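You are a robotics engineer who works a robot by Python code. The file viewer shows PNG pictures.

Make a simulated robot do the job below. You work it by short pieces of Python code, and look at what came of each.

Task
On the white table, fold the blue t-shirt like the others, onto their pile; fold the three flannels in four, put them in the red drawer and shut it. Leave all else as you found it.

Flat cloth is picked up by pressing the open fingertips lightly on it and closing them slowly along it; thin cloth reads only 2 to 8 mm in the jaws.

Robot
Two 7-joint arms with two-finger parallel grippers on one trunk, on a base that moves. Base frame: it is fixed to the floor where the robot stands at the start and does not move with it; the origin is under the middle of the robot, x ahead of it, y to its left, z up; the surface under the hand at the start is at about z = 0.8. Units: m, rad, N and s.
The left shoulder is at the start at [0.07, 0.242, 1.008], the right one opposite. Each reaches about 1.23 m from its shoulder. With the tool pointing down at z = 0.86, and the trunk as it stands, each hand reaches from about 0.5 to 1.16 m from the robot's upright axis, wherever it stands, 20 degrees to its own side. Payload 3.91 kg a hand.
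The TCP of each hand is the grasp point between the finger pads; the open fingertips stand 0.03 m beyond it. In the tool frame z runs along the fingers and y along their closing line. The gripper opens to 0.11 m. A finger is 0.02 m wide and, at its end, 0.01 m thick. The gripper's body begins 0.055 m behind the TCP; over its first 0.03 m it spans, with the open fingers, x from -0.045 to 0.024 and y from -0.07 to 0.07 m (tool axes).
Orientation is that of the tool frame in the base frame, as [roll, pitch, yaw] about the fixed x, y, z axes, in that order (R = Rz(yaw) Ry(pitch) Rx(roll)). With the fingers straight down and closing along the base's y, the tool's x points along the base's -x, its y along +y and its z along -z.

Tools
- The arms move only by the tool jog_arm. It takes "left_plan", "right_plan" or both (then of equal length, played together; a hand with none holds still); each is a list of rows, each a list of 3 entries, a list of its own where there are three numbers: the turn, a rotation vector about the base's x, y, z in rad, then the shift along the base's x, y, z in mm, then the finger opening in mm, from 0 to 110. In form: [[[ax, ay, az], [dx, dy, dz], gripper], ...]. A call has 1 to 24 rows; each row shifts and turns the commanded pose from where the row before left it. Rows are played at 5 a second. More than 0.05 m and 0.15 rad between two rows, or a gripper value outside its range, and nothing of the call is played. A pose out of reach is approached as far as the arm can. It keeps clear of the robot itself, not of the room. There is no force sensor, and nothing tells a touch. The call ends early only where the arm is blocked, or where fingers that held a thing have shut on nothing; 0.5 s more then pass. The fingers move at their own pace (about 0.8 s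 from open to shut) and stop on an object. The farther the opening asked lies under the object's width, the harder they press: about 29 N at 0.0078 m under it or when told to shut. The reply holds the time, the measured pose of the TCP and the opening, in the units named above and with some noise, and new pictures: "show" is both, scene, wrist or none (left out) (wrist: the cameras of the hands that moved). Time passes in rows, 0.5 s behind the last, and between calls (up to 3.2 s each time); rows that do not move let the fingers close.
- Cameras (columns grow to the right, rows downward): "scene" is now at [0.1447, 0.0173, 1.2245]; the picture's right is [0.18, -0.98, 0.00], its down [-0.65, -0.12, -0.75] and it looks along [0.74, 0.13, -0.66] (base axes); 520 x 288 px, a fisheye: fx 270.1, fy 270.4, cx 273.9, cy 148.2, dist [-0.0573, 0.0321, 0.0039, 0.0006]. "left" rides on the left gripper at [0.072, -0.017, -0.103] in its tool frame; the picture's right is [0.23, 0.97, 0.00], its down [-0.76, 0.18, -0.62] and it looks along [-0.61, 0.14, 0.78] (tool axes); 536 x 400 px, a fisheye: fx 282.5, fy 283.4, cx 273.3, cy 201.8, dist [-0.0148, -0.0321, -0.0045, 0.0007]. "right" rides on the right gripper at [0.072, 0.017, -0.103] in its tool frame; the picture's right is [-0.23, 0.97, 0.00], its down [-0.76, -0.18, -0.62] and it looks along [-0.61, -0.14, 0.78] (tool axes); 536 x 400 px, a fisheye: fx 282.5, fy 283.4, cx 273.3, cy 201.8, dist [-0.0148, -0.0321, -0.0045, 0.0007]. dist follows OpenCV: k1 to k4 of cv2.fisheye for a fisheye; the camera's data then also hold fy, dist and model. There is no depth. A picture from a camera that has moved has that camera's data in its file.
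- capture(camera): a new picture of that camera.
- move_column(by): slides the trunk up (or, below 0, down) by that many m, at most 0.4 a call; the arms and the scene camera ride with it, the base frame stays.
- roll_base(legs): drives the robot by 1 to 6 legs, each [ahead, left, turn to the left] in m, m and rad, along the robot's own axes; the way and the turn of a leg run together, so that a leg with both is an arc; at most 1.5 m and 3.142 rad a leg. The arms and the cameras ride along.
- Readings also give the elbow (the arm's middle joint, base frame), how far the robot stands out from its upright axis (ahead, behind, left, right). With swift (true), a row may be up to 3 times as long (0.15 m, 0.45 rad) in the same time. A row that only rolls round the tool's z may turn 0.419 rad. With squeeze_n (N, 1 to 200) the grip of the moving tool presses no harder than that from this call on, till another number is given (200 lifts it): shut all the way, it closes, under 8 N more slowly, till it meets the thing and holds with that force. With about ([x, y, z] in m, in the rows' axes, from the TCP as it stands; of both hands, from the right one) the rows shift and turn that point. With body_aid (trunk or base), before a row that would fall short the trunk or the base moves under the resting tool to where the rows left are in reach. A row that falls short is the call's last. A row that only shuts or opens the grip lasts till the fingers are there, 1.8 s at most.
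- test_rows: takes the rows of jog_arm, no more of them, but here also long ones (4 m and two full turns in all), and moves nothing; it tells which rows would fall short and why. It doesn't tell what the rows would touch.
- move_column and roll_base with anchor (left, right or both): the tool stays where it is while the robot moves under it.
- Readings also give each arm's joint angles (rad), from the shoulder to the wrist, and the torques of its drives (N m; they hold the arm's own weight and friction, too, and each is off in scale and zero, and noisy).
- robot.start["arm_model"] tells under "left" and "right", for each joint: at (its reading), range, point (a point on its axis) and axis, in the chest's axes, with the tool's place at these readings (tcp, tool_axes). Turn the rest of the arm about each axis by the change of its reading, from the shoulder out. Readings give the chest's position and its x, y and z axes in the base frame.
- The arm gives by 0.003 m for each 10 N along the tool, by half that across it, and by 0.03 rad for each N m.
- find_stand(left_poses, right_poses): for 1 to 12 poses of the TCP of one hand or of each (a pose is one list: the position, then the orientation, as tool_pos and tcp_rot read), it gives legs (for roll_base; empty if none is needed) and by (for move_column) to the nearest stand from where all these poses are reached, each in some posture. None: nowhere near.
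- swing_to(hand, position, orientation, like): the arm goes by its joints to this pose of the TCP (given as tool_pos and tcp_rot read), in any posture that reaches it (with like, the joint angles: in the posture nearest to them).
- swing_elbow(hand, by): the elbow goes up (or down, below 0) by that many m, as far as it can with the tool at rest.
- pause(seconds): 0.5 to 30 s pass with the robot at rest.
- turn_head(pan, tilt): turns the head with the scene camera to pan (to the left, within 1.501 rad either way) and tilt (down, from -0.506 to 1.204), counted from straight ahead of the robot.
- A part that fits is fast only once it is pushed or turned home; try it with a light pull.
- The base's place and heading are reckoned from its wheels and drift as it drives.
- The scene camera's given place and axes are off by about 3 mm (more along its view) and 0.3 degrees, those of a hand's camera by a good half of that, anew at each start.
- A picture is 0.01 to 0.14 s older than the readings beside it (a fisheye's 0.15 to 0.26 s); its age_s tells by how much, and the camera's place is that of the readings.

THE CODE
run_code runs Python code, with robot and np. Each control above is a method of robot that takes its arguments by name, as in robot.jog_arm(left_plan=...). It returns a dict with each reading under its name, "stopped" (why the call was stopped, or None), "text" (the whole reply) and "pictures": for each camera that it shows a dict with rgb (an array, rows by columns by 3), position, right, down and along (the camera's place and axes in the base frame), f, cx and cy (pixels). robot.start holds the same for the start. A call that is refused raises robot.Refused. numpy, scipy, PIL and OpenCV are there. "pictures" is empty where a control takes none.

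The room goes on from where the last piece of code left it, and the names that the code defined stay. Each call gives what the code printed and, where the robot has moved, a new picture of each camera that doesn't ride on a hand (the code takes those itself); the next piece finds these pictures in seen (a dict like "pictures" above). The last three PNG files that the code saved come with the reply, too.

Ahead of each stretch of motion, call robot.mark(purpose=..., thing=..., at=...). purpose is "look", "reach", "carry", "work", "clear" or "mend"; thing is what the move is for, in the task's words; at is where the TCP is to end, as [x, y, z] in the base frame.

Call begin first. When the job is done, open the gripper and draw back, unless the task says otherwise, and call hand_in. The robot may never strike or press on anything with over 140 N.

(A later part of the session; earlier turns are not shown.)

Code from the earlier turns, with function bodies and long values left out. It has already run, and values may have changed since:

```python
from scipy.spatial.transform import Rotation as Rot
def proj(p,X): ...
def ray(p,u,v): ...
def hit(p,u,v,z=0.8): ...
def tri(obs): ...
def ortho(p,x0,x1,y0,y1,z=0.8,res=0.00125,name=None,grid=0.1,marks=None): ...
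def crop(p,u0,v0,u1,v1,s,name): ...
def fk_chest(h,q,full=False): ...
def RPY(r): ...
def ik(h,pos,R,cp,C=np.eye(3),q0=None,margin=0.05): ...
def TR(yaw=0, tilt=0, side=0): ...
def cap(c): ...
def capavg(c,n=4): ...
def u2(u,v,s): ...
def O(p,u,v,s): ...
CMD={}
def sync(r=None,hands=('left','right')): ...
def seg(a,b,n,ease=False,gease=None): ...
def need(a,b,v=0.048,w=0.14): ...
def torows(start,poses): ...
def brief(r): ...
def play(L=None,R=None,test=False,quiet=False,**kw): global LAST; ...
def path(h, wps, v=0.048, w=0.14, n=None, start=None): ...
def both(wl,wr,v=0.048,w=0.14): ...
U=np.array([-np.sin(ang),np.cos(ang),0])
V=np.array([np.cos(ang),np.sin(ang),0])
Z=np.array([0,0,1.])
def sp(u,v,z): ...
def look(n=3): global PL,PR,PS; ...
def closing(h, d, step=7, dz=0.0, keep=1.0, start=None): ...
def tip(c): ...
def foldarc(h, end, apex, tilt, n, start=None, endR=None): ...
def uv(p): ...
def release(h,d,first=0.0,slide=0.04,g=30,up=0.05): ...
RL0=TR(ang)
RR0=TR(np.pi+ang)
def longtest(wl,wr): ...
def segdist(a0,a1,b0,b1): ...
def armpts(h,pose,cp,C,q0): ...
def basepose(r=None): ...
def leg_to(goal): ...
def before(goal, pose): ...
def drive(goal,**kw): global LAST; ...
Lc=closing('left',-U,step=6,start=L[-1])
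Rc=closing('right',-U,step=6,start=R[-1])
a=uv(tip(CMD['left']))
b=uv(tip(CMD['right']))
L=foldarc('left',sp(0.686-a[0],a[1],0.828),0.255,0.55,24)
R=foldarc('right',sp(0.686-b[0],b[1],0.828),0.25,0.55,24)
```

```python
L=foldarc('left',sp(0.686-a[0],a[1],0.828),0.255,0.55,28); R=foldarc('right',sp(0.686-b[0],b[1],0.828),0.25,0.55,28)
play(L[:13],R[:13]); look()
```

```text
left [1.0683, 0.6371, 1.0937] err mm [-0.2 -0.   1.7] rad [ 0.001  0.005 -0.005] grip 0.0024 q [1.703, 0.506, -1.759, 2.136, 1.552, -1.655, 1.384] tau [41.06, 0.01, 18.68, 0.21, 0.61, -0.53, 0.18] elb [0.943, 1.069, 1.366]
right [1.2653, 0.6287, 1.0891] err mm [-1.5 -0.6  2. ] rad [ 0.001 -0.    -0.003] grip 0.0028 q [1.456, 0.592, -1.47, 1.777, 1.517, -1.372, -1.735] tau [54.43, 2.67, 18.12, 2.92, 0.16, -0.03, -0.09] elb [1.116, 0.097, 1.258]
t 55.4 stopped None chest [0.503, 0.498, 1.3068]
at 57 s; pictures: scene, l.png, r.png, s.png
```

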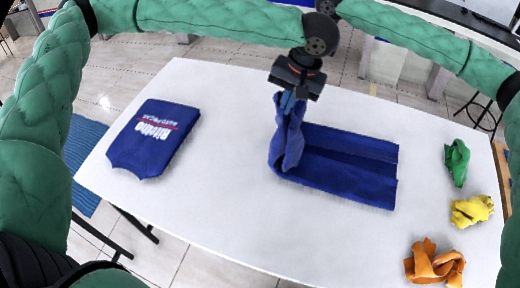

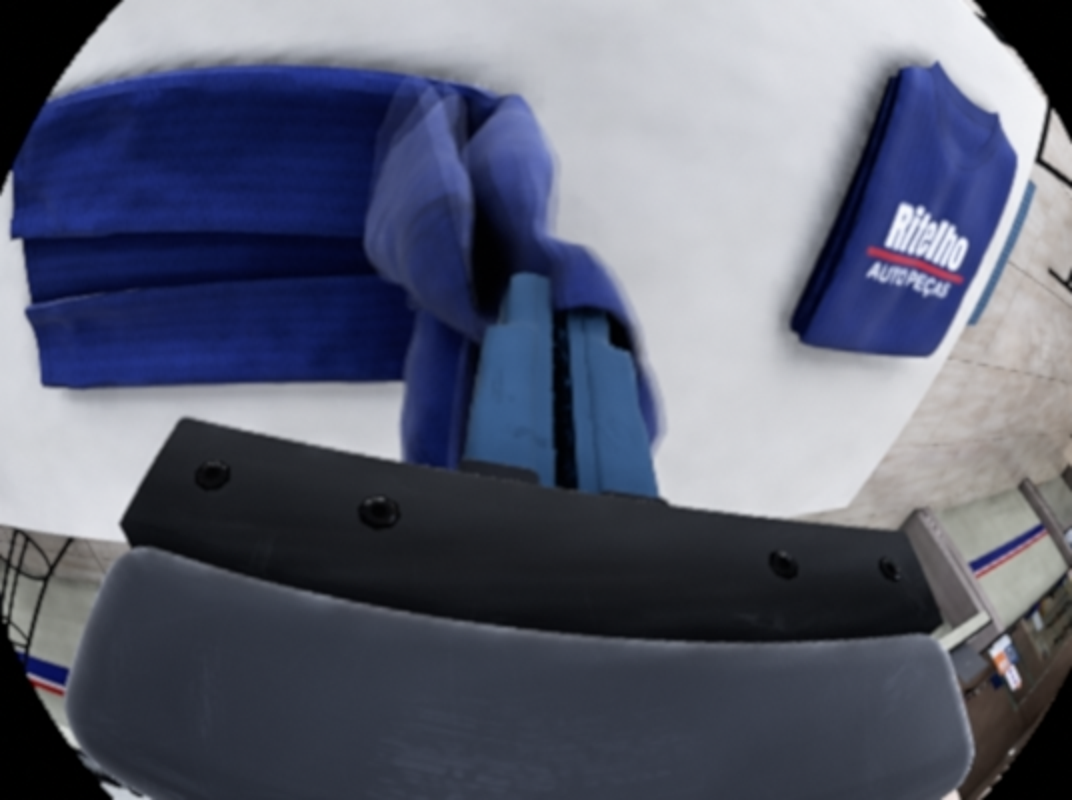

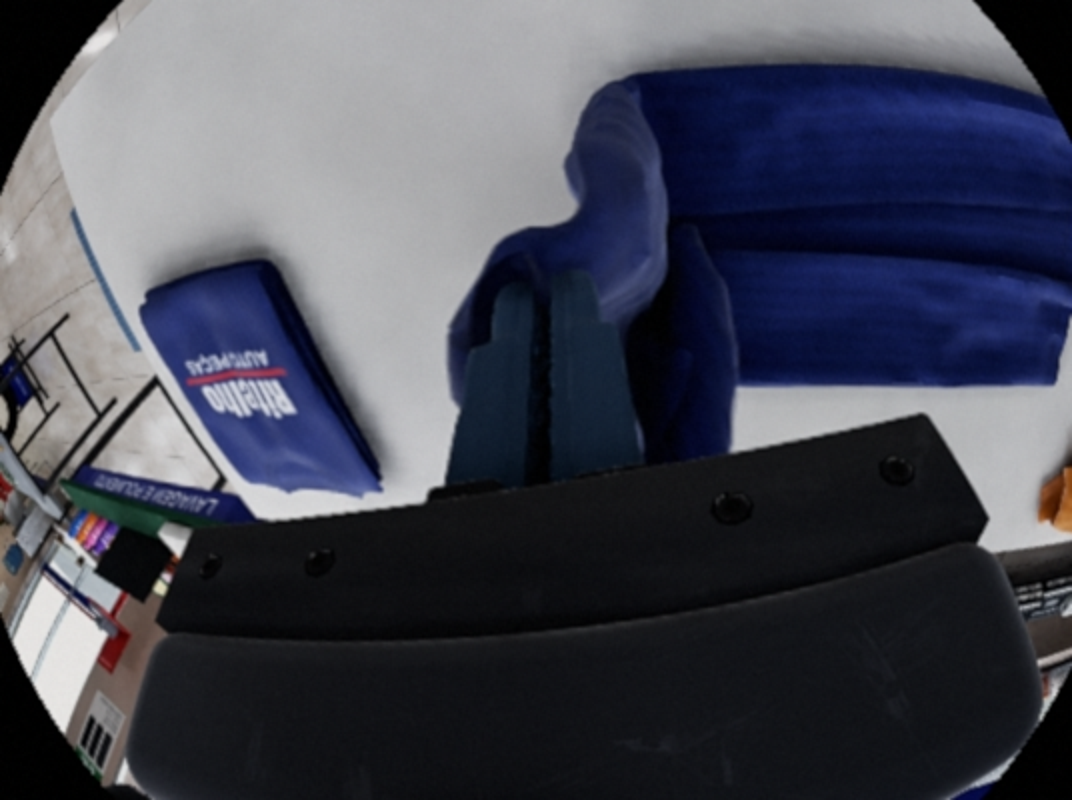

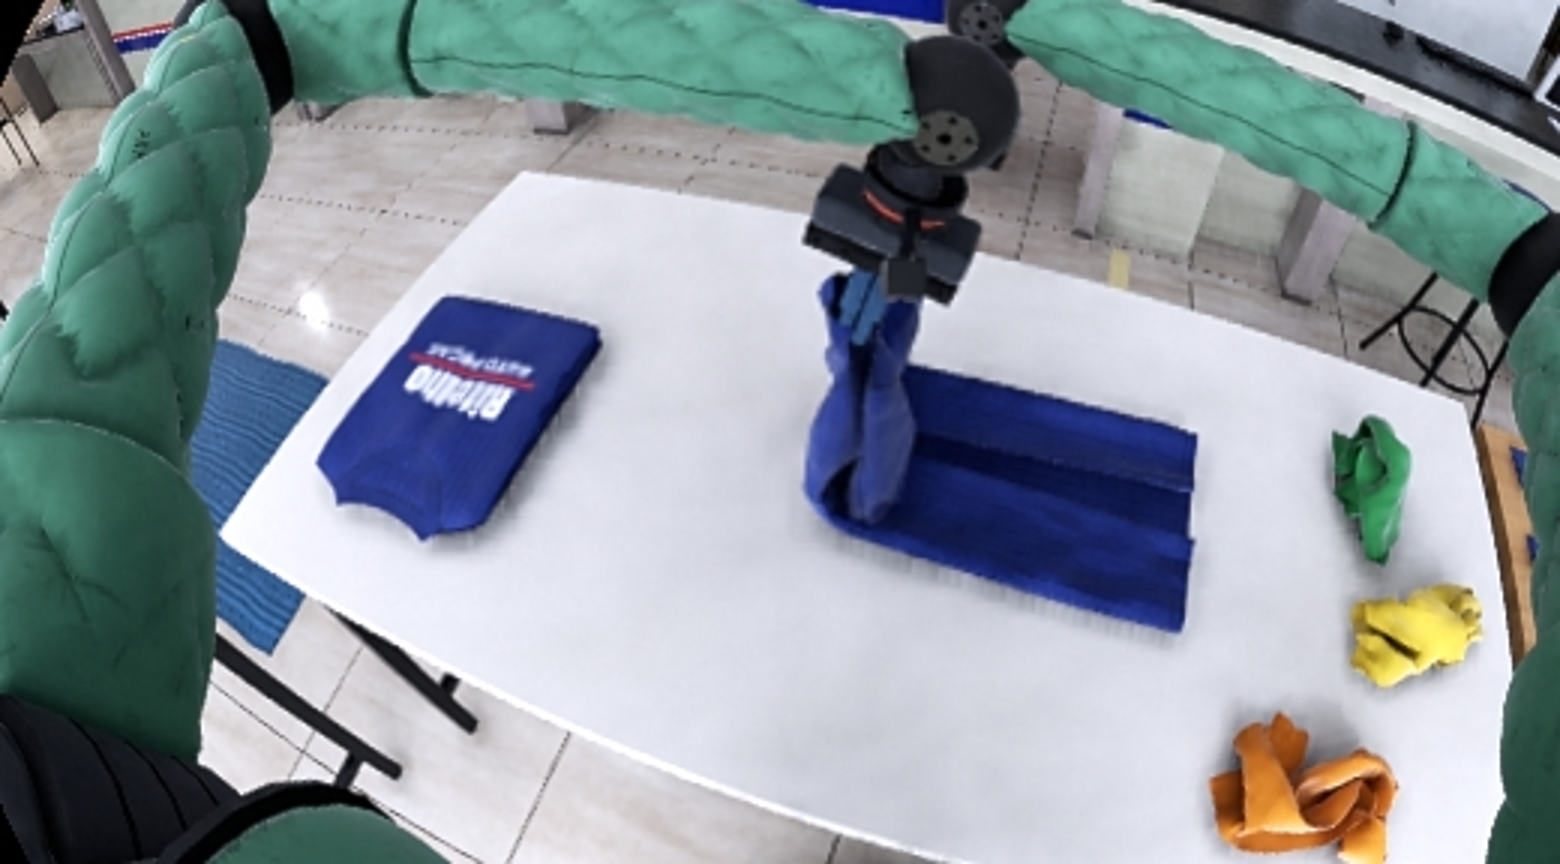

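```python
look(4)
crop(PS,240,70,340,200,8,'s.png'); crop(PL,150,10,360,250,4,'l.png'); crop(PR,200,10,410,250,4,'r.png')
```

```text
at 58 s; pictures: s.png, l.png, r.png
```

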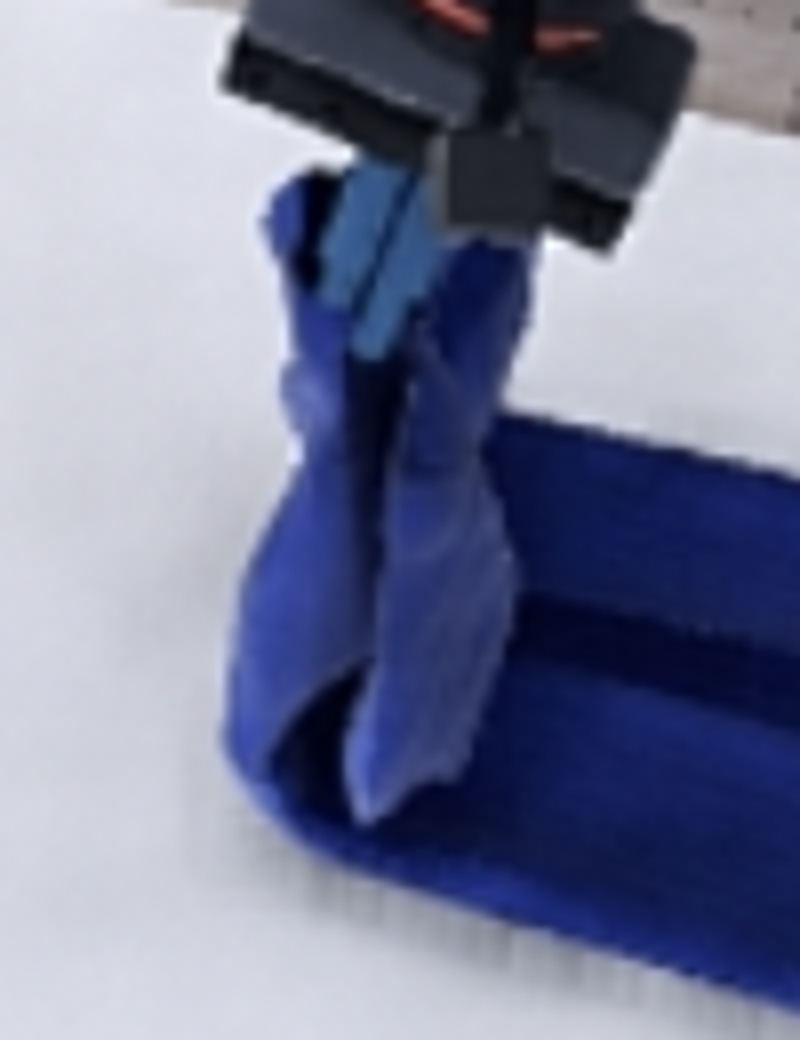

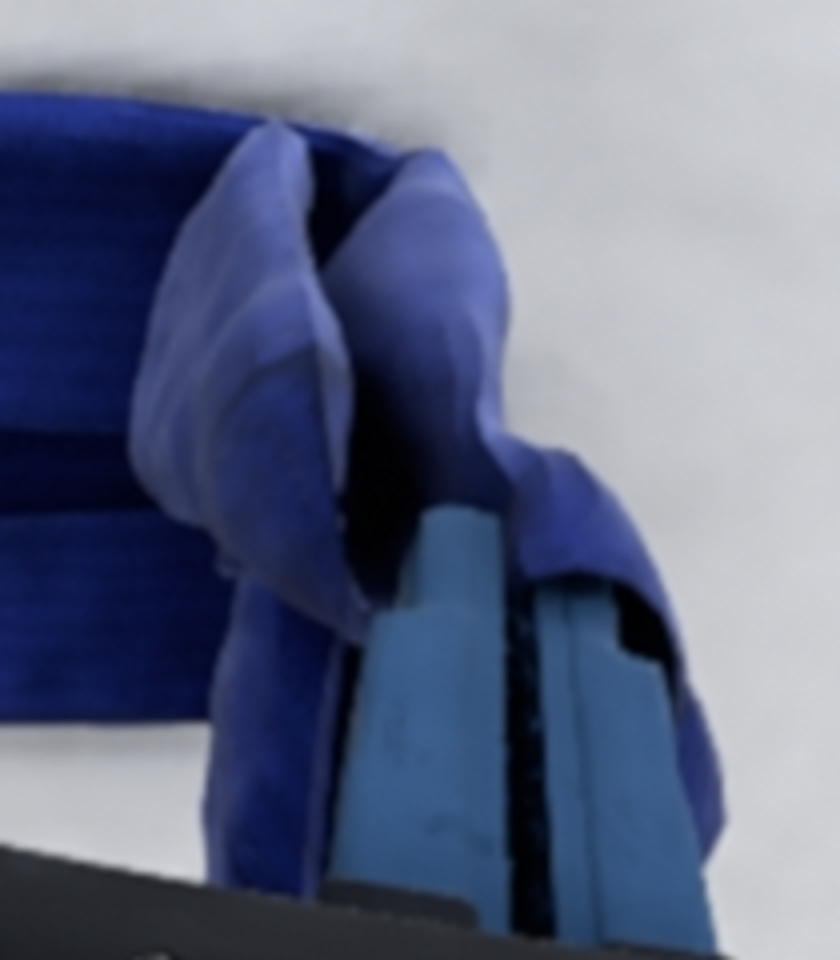

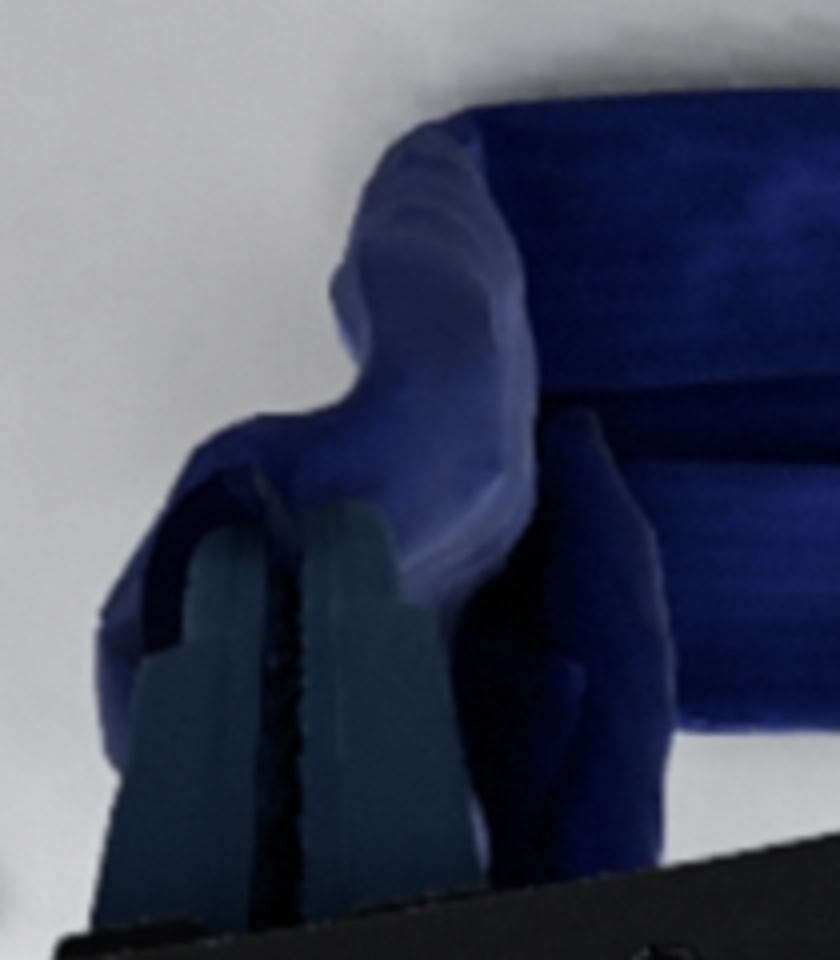

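```python
X,e=tri([(PS,240+366/8-0.5,70+825/8-0.5),(PL,150+277/4-0.5,10+122/4-0.5)]);print(X,e,uv(X))
X,e=tri([(PS,240+365/8-0.5,70+650/8-0.5),(PL,150+325/4-0.5,10+280/4-0.5)]);print(X,e,uv(X))
X,e=tri([(PS,240+228/8-0.5,70+735/8-0.5),(PL,150+435/4-0.5,10+150/4-0.5)]);print(X,e,uv(X))
X,e=tri([(PS,240+470/8-0.5,70+770/8-0.5),(PL,150+150/4-0.5,10+480/4-0.5)]);print(X,e,uv(X))
print(uv(hit(PS,*u2(1183,631,3),0.803)),uv(hit(PS,*u2(1197,434,3),0.81)),uv(hit(PS,*u2(860,540,3),0.803)))
```

```text
[1.03761235 0.62494104 0.85356614] [array([-0.6, -0.1]), array([-1.3,  0. ])] [ 0.3559 -0.1256]
[1.07019479 0.6367695  0.91250914] [array([-0.7, -0.2]), array([-1.9, -0.1])] [ 0.3688 -0.0934]
[1.03653123 0.6702866  0.88943474] [array([1.4, 0.5]), array([4. , 0.6])] [ 0.4012 -0.1282]
[1.31627026 0.61389251 0.50517603] [array([ 3.1, -0.7]), array([ 5. , -2.4])] [0.3543 0.1533]
[ 0.0007 -0.1216] [0.004  0.1437] [ 0.3516 -0.1173]
at 58 s; pictures: none, as the robot has not moved
```

```python
L2=[];R2=[]
off=np.interp(np.arange(15),[0,3,6,11,14],[0.008,0.028,0.028,0.004,0.0])
for i,(p,q) in enumerate(zip(L[13:],R[13:])):
    L2.append([p[0]+V*off[i],p[1],p[2]]);R2.append([q[0]+V*off[i],q[1],q[2]])
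print([round(tip(p)[2],3) for p in L2])
play(L2,R2); look()
```

```text
[np.float64(1.069), np.float64(1.066), np.float64(1.059), np.float64(1.048), np.float64(1.035), np.float64(1.018), np.float64(0.999), np.float64(0.979), np.float64(0.957), np.float64(0.935), np.float64(0.913), np.float64(0.89), np.float64(0.868), np.float64(0.847), np.float64(0.828)]
left [1.0568, 0.296, 0.8551] err mm [-0.1 -0.3  1.5] rad [ 0.005 -0.     0.   ] grip 0.0024 q [1.435, -0.295, -2.009, 1.491, 1.473, -1.717, 1.607] tau [38.6, -2.24, 16.36, 2.45, 0.62, -0.74, 0.06] elb [1.038, 0.659, 1.224]
right [1.2545, 0.2988, 0.8551] err mm [-1.1 -0.6  1.5] rad [ 0.004  0.002 -0.001] grip 0.0028 q [1.037, 1.136, -1.443, 1.817, 1.67, -0.859, -2.403] tau [38.3, 17.74, 17.2, 7.29, 0.35, 0.15, -0.17] elb [0.921, -0.15, 1.18]
t 61.7 stopped None chest [0.5023, 0.4899, 1.308]
at 62 s; pictures: scene, l.png, r.png, s.png
```

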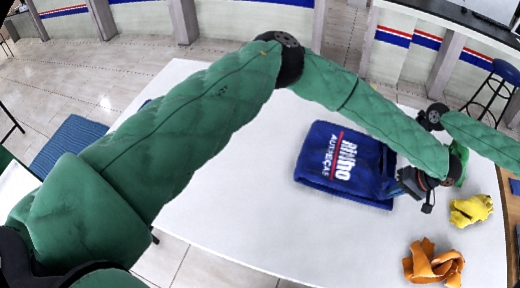

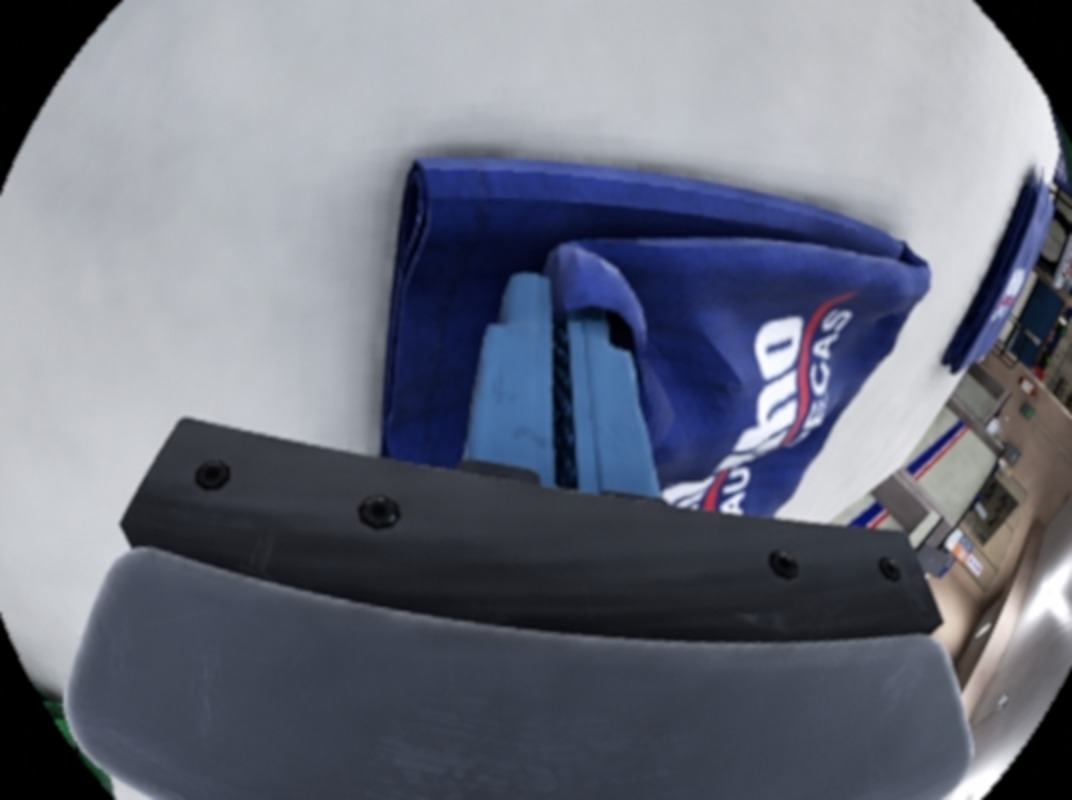

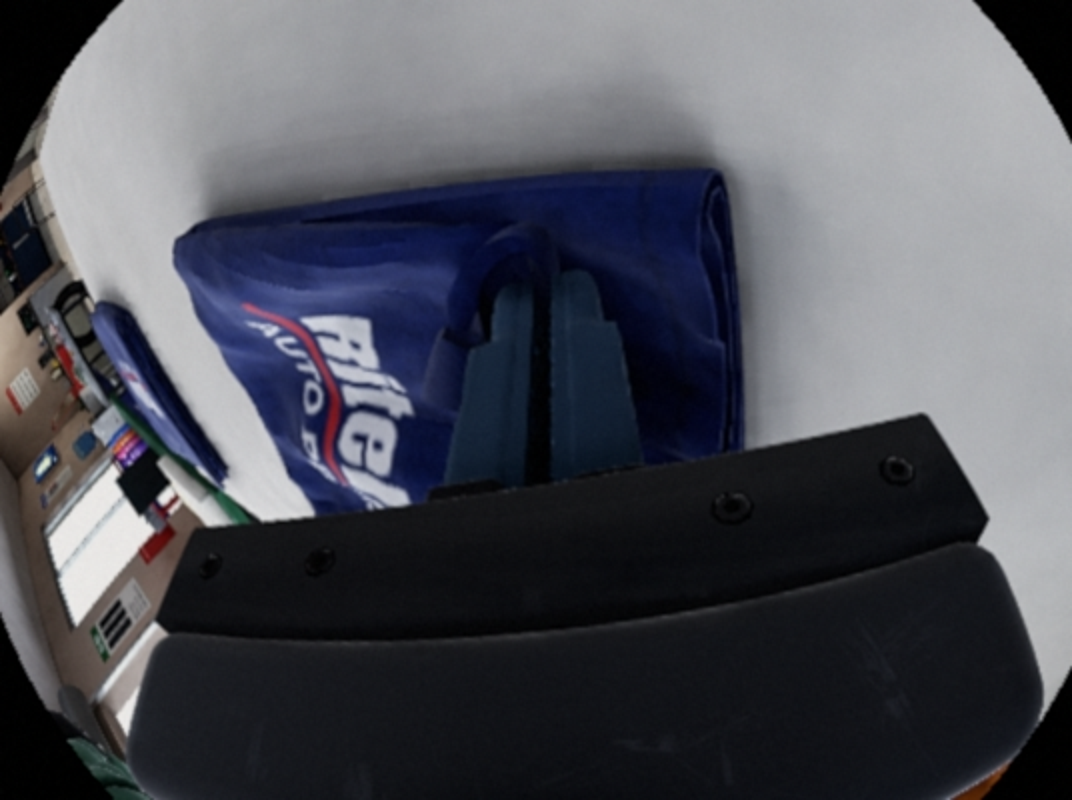

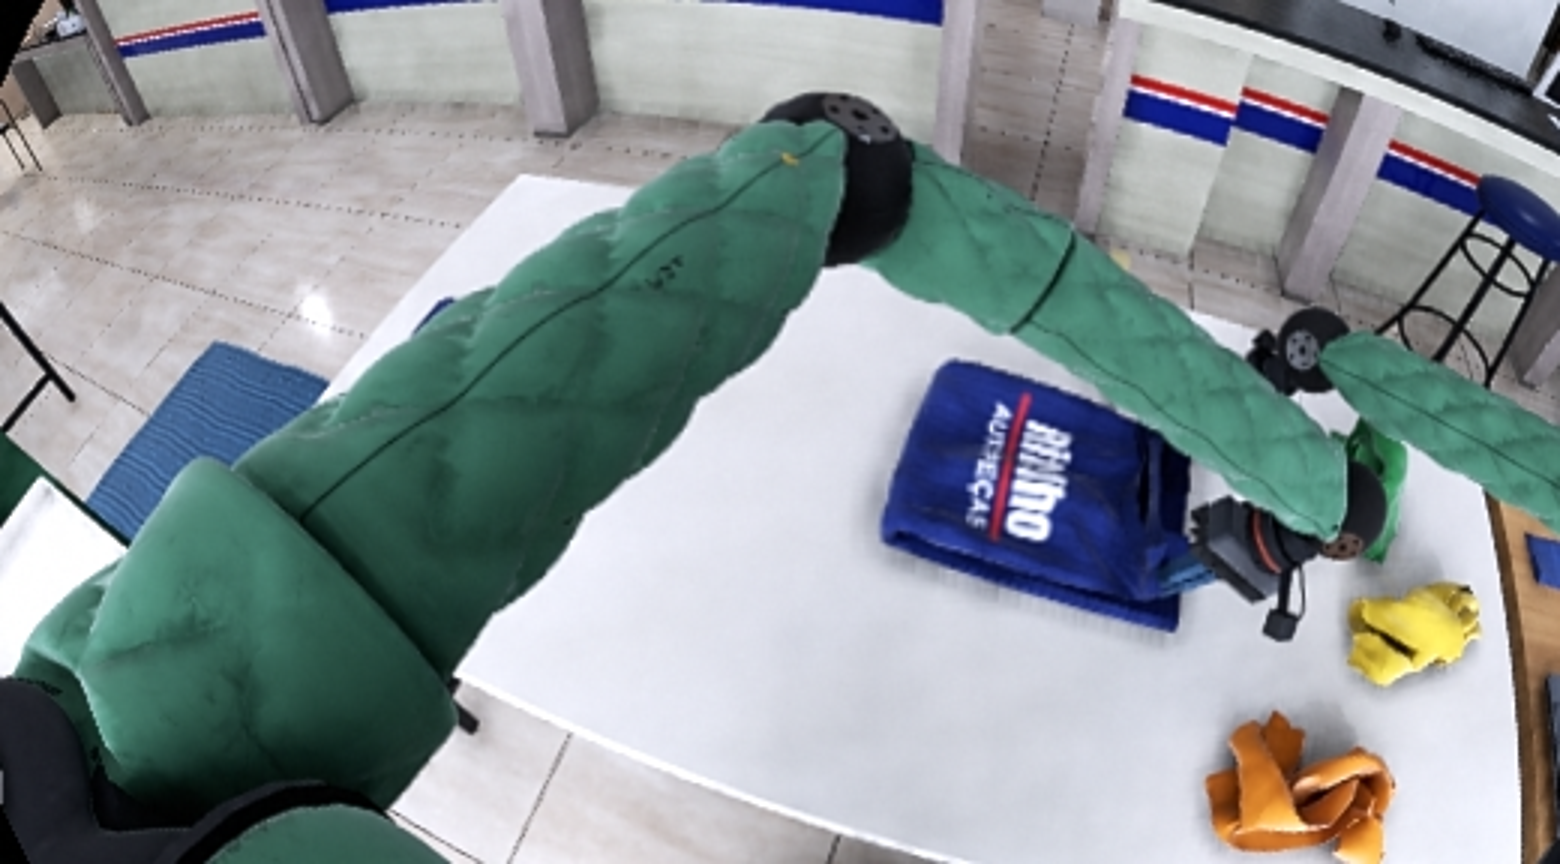

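```python
print(uv(hit(PS,*u2(883,535,3),0.812)),uv(hit(PS,*u2(945,362,3),0.825)),uv(hit(PL,*u2(415,160,2),0.808)),uv(hit(PR,*u2(720,172,2),0.808)))
def release2(h,d,slide=0.07,g=24,rise=0.004):
    a=CMD[h]; d=np.array(d); p=a[0]
    out=[[p+Z*0.001,a[1],g*0.6],[p+Z*0.002+d*0.003,a[1],g]]
    for f in [0.2,0.45,0.7,1.0]: out.append([p+Z*(0.002+rise*f)+d*slide*f,a[1],g])
    return out
L1=release2('left',-U);R1=release2('right',-U)
L2=path('left',[[L1[-1][0]-U*0.012+Z*0.03,Rot.from_rotvec(V*0.35).as_matrix()@RL0,40],[sp(0.015,-0.10,0.905),RL0,60]],start=L1[-1],n=6)
R2=path('right',[[R1[-1][0]-U*0.012+Z*0.03,Rot.from_rotvec(V*0.35).as_matrix()@RR0,40],[sp(0.015,0.105,0.905),RR0,60]],start=R1[-1],n=6)
t=play(L1+L2,R1+R2,test=True)
```

```text
[ 0.3253 -0.1085] [0.321  0.1358] [ 0.0086 -0.1297] [0.008  0.1347]
every row is in reach
at 62 s; pictures: scene
```

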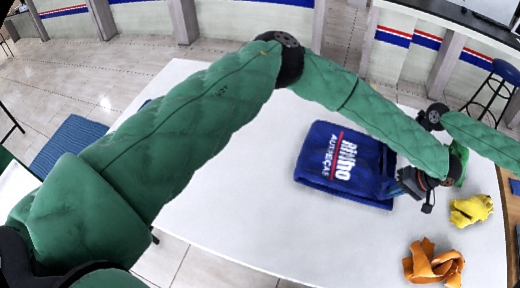

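```python
robot.mark(purpose='clear',thing='blue t-shirt',at=L2[-1][0].tolist())
play(L1+L2,R1+R2); look()
```

```text
left [1.0511, 0.284, 0.907] err mm [-0.5  0.6  2. ] rad [ 0.002 -0.    -0.001] grip 0.0604 q [1.304, -0.056, -1.728, 1.731, 1.274, -1.478, 1.59] tau [40.46, -4.9, 18.57, 5.04, 0.73, -0.33, 0.17] elb [1.031, 0.783, 1.161]
right [1.2556, 0.2759, 0.9074] err mm [-0.8 -0.5  2.4] rad [-0.004 -0.002 -0.005] grip 0.06 q [1.241, 1.073, -1.548, 1.89, 1.321, -1.367, -2.063] tau [40.68, 9.85, 17.45, 5.86, 0.28, -0.15, -0.18] elb [0.965, -0.123, 1.215]
t 65.0 stopped None chest [0.5027, 0.4932, 1.3074]
at 65 s; pictures: scene, l.png, r.png, s.png
```

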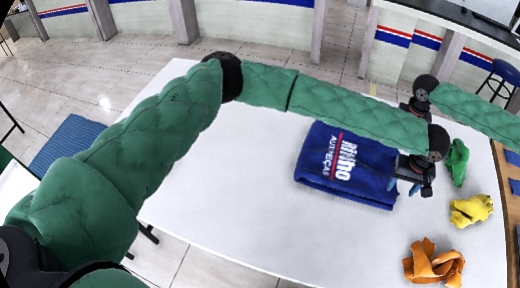

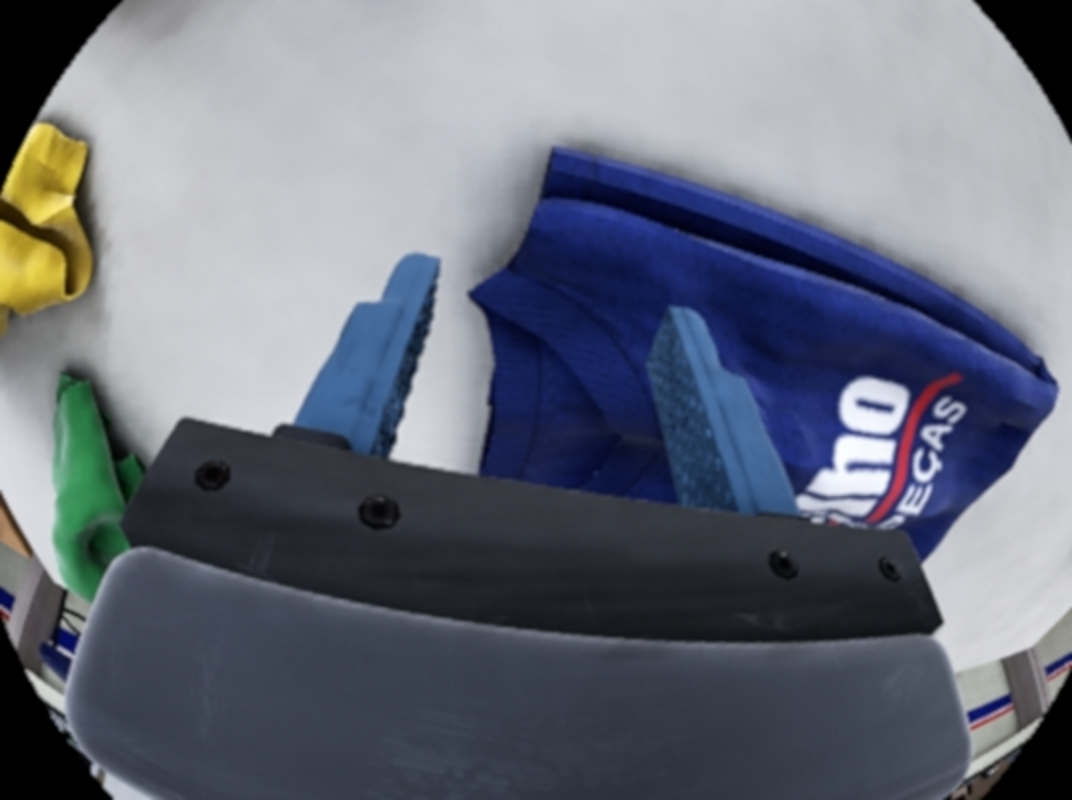

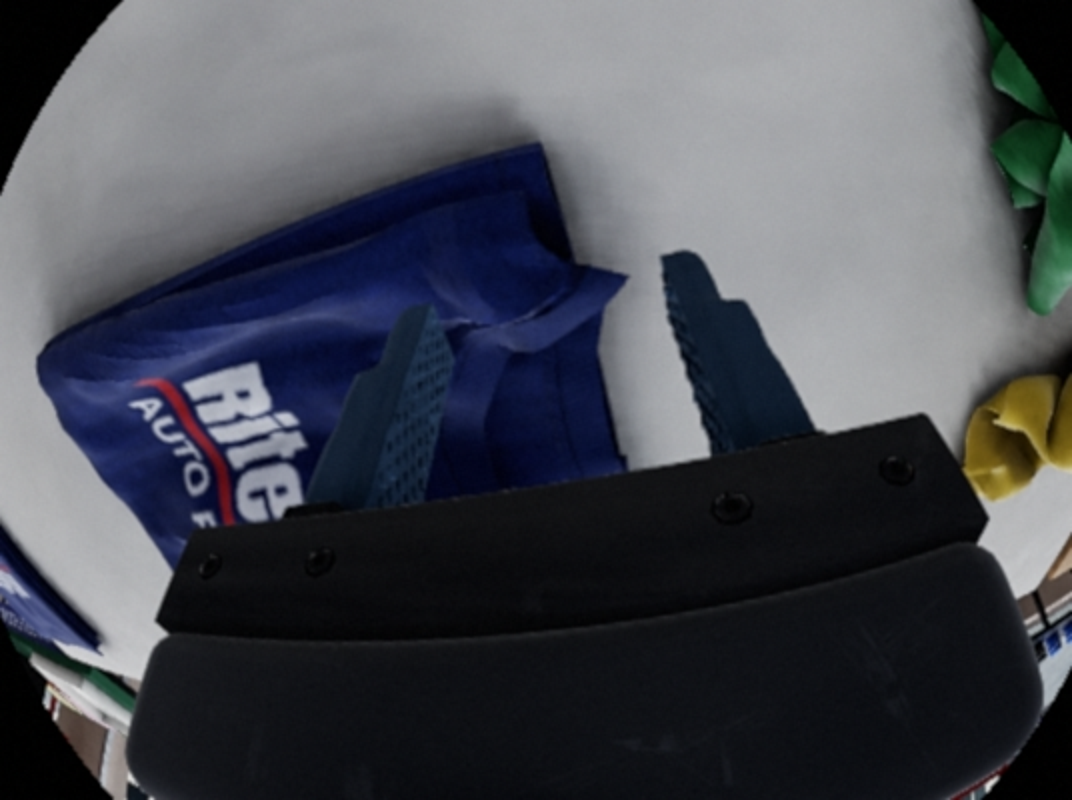

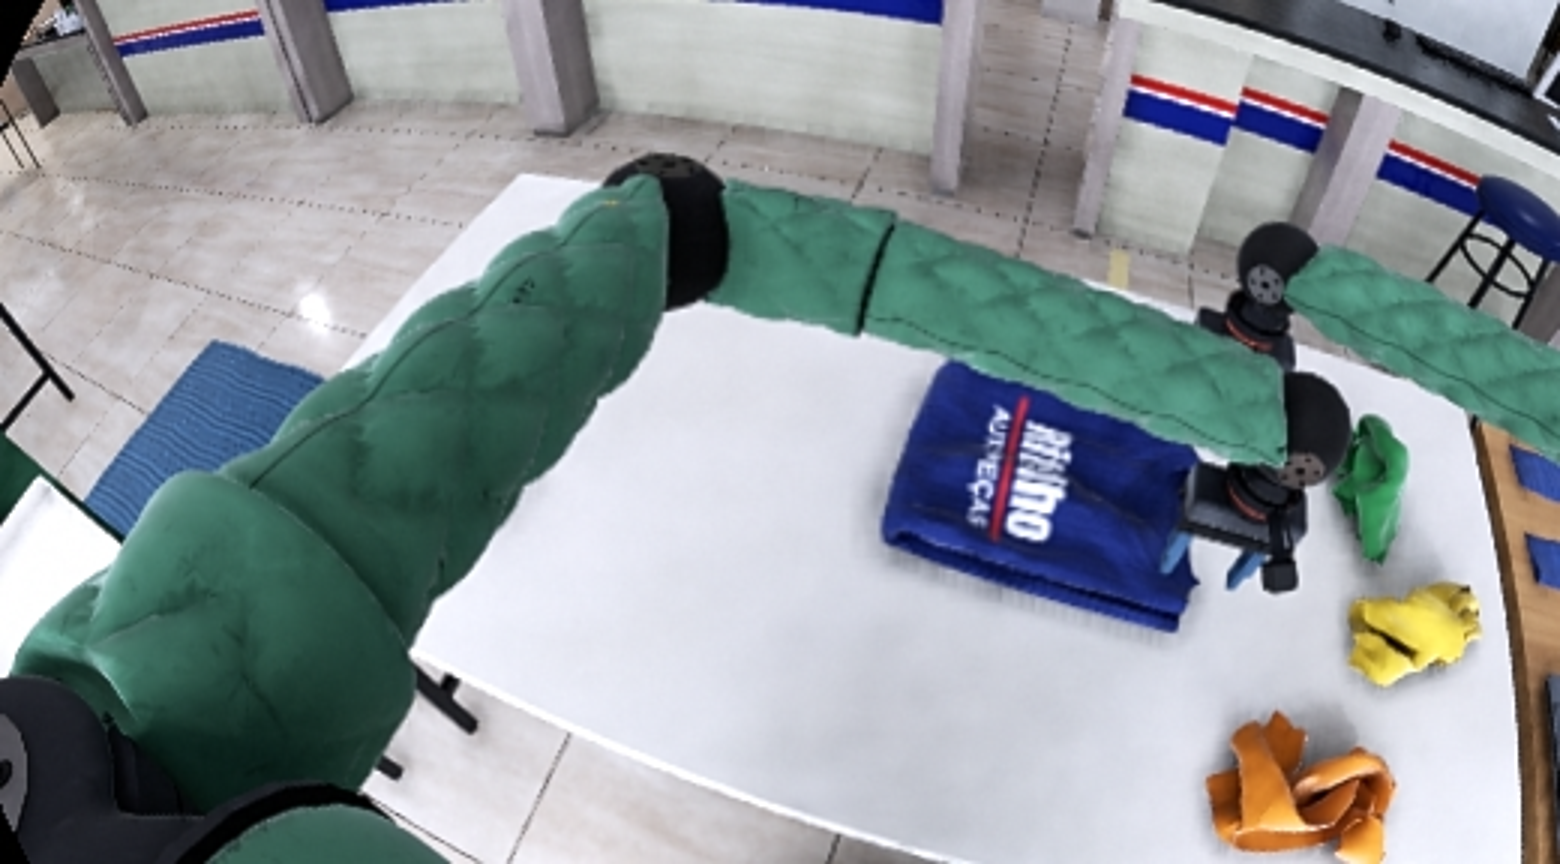

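```python
ortho(PL,0.97,1.23,0.2,0.64,z=0.812,res=0.0005,grid=0.02,name='l.png')
ortho(PR,1.08,1.34,0.2,0.64,z=0.812,res=0.0005,grid=0.02,name='r.png')
print('hemN',tri([O(PL,553,149,2),O(PS,1177,631,3)]))
print('colN',tri([O(PL,469,294,2),O(PS,1200,581,3)]))
print('red',tri([O(PL,961,377,2),O(PS,995,540,3)]),tri([O(PR,138,383,2),O(PS,1026,397,3)]))
print('o',tri([O(PL,888,403,2),O(PS,1030,528,3)]))
ortho(PS,0.95,1.35,0.2,0.7,z=0.825,res=0.0006,grid=0.05,name='s.png')
```

```text
hemN (array([1.0195541 , 0.27912822, 0.81806169]), [array([-0.3, -0.5]), array([-0.1, -0.1])])
colN (array([1.07711228, 0.25959534, 0.82684584]), [array([0.2, 0.9]), array([0. , 0.2])])
red (array([1.06089148, 0.48456898, 0.83796875]), [array([-0.1,  1.5]), array([-0.1,  0.5])]) (array([1.25922797, 0.48006127, 0.83535689]), [array([-2., -0.]), array([0.3, 0.6])])
o (array([1.08730259, 0.4517738 , 0.83335112]), [array([-0.2,  1.8]), array([-0.1,  0.6])])
at 65 s; pictures: l.png, r.png, s.png
```

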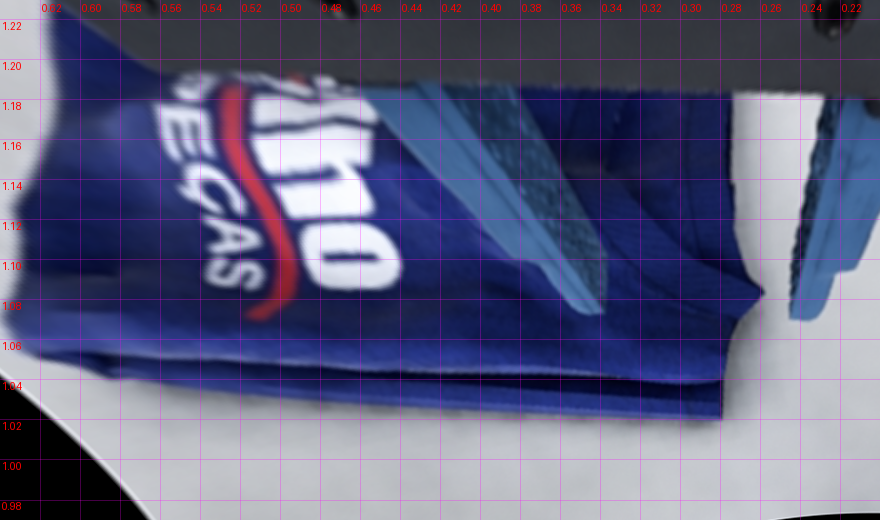

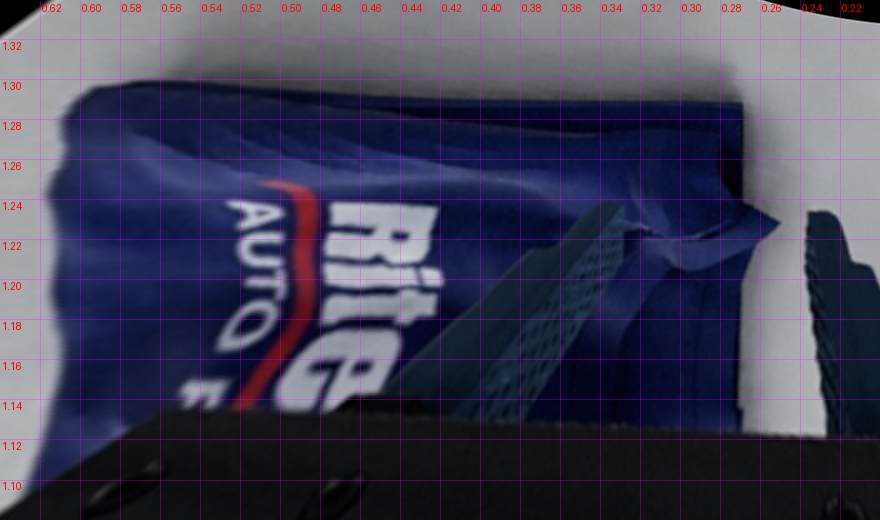

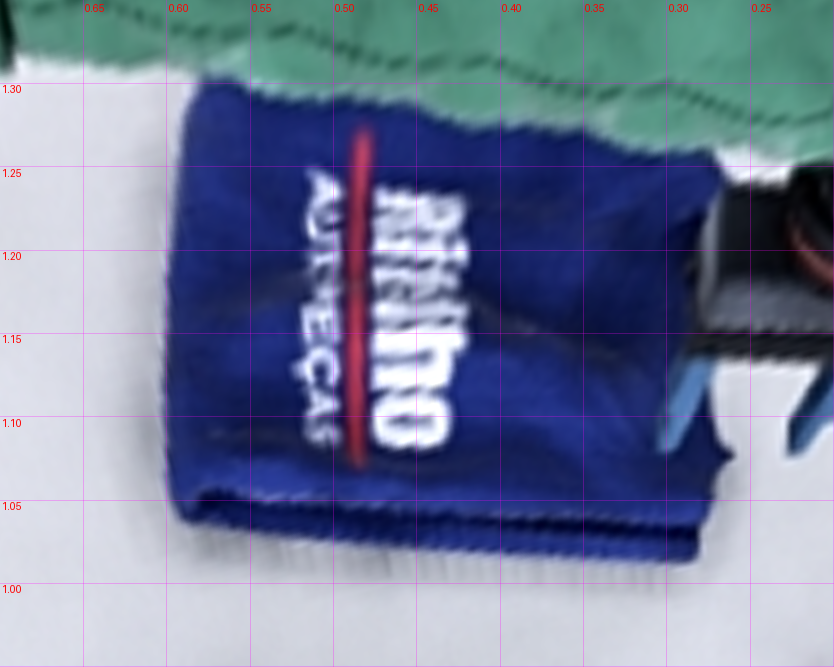

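```python
for h in CMD: CMD[h][0]=CMD[h][0]+np.array([-0.0007,0,0.0018])
def edgepose(Pi,inward,Rb,g,th):
    inward=np.array(inward); ax=np.cross(inward,Z)  # tips lean toward inward
    R_=Rot.from_rotvec(ax*th).as_matrix()@Rb
    c=-inward*np.cos(th)-Z*np.sin(th)
    return [np.array(Pi)+c*g/2000-0.03*R_[:,2],R_,g]
PiL=np.array([1.0555,0.333,0.8068]); PiR=np.array([1.260,0.325,0.8068])
def scoop(Pi,Rb):
    out=[]
    for g in [60,54,48,42,36,30,24,18]:
        th=min(0.27,np.arcsin(8.4/(g+10))); out.append(edgepose(Pi,U,Rb,g,th))
    out+=[[out[-1][0]+U*0.001,out[-1][1],0]]*3
    return out
sL=scoop(PiL,RL0); sR=scoop(PiR,RR0); print(sL[0][1][:,2])
L,R=both([[sL[0][0]+Z*0.03,sL[0][1],60],sL[0]],[[sR[0][0]+Z*0.03,sR[0][1],60],sR[0]],v=0.02)
robot.mark(purpose='reach',thing='blue t-shirt: the folded pack',at=sL[0][0].tolist())
play(L,R); look(1)
```

```text
[ 0.00407921  0.11993065 -0.99277389]
left [1.0548, 0.2999, 0.8344] err mm [0.4 0.3 1.4] rad [ 0.    -0.002  0.   ] grip 0.0604 q [1.265, -0.082, -1.827, 1.646, 1.232, -1.494, 1.571] tau [37.41, -6.01, 15.51, 5.34, 0.83, -0.09, 0.03] elb [1.024, 0.768, 1.138]
right [1.2579, 0.292, 0.8349] err mm [-1.   0.4  1.9] rad [ 0.007 -0.005 -0.003] grip 0.06 q [1.129, 1.045, -1.536, 1.819, 1.318, -1.176, -2.112] tau [37.24, 12.53, 15.07, 6.18, 0.25, -0.14, -0.15] elb [0.964, -0.115, 1.18]
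t 66.4 stopped None chest [0.5015, 0.4919, 1.3078]
at 67 s; pictures: scene, l.png, r.png, s.png
```

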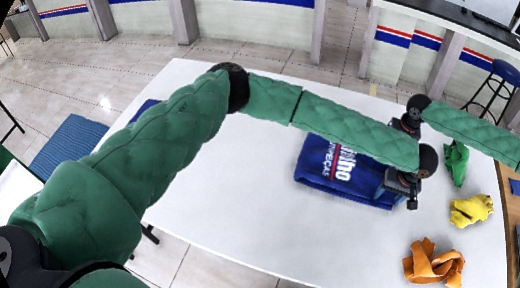

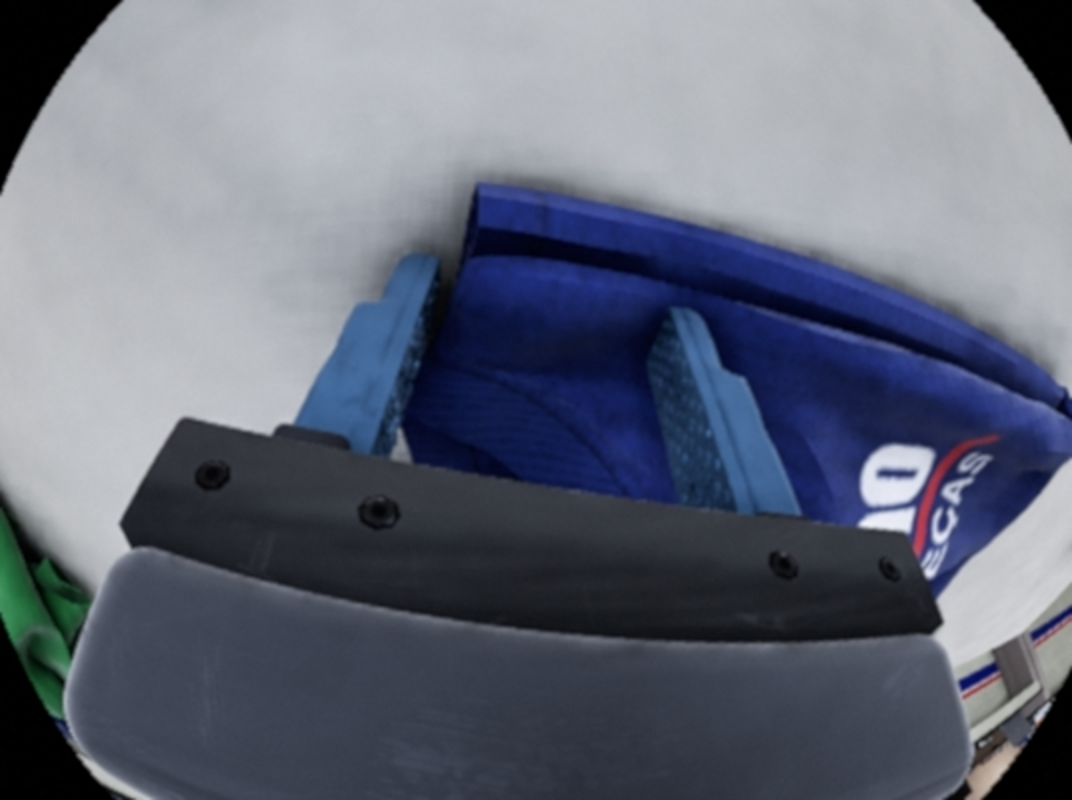

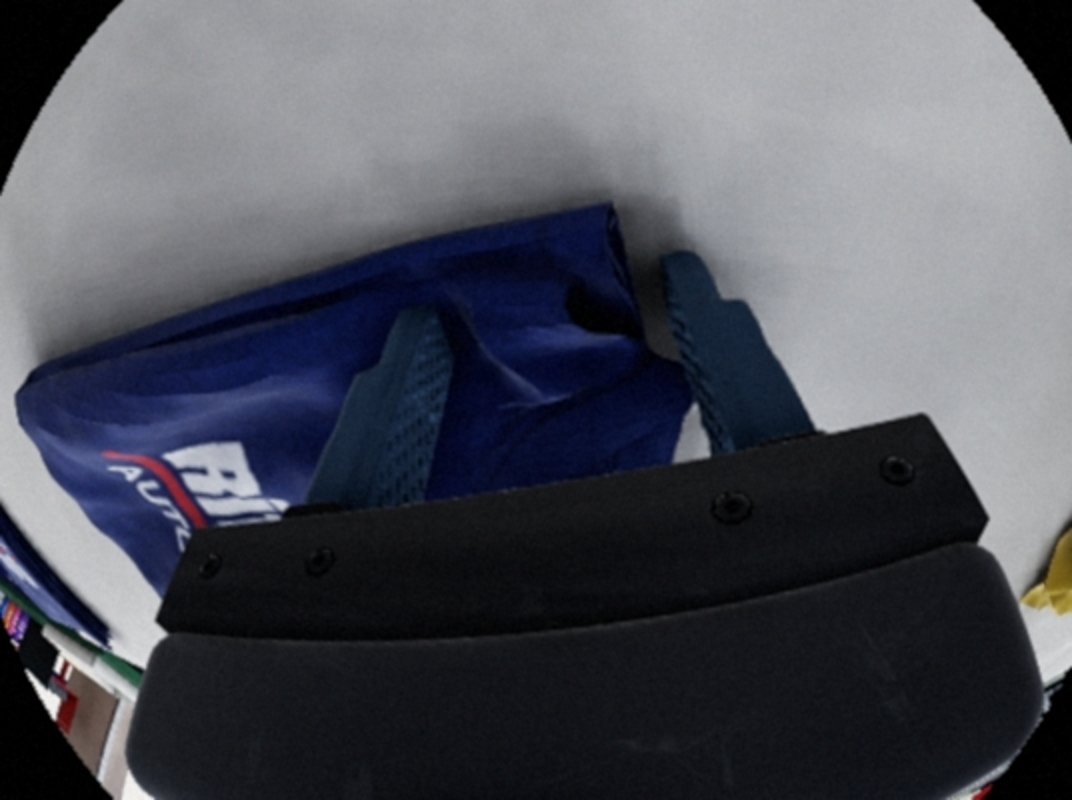

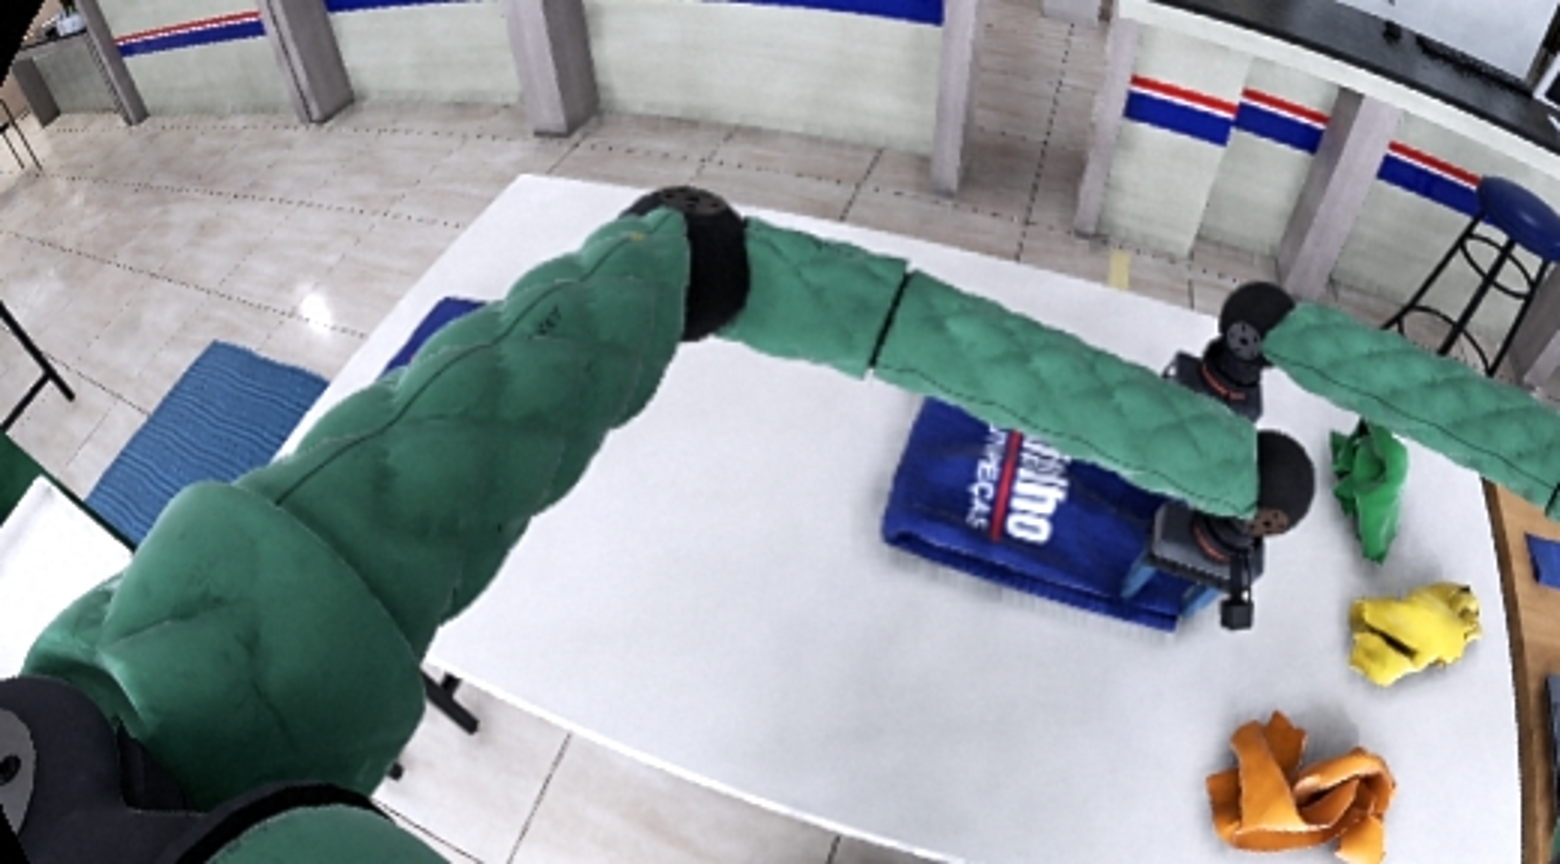

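```python
robot.mark(purpose='carry',thing='blue t-shirt onto the pile',at=[0.93,1.24,0.88])
sL2=[[p[0]-Z*0.0007,p[1],p[2]] for p in sL[1:]]; sR2=[[p[0]-Z*0.0007,p[1],p[2]] for p in sR[1:]]
upL=seg(sL2[-1],[sL2[-1][0]+Z*0.05+U*0.015,sL2[-1][1],0],4); upR=seg(sR2[-1],[sR2[-1][0]+Z*0.05+U*0.015,sR2[-1][1],0],4)
play(sL2+upL,sR2+upR); look(2)
```

```text
left [1.0563, 0.3325, 0.8823] err mm [ 0.8  0.2 -0.3] rad [ 0.004  0.004 -0.005] grip 0.0128 q [1.354, -0.08, -1.829, 1.695, 1.319, -1.637, 1.593] tau [39.89, -3.97, 18.29, 4.17, 0.71, -0.45, 0.17] elb [1.037, 0.772, 1.183]
right [1.259, 0.3238, 0.8826] err mm [-1.  -0.5 -0. ] rad [ 0.003 -0.    -0.001] grip 0.007 q [1.154, 1.059, -1.492, 1.861, 1.426, -1.121, -2.131] tau [41.33, 12.29, 18.72, 6.39, 0.11, 0.21, -0.12] elb [0.962, -0.119, 1.19]
t 70.4 stopped None chest [0.5025, 0.4915, 1.3073]
at 71 s; pictures: scene, l.png, r.png, s.png
```

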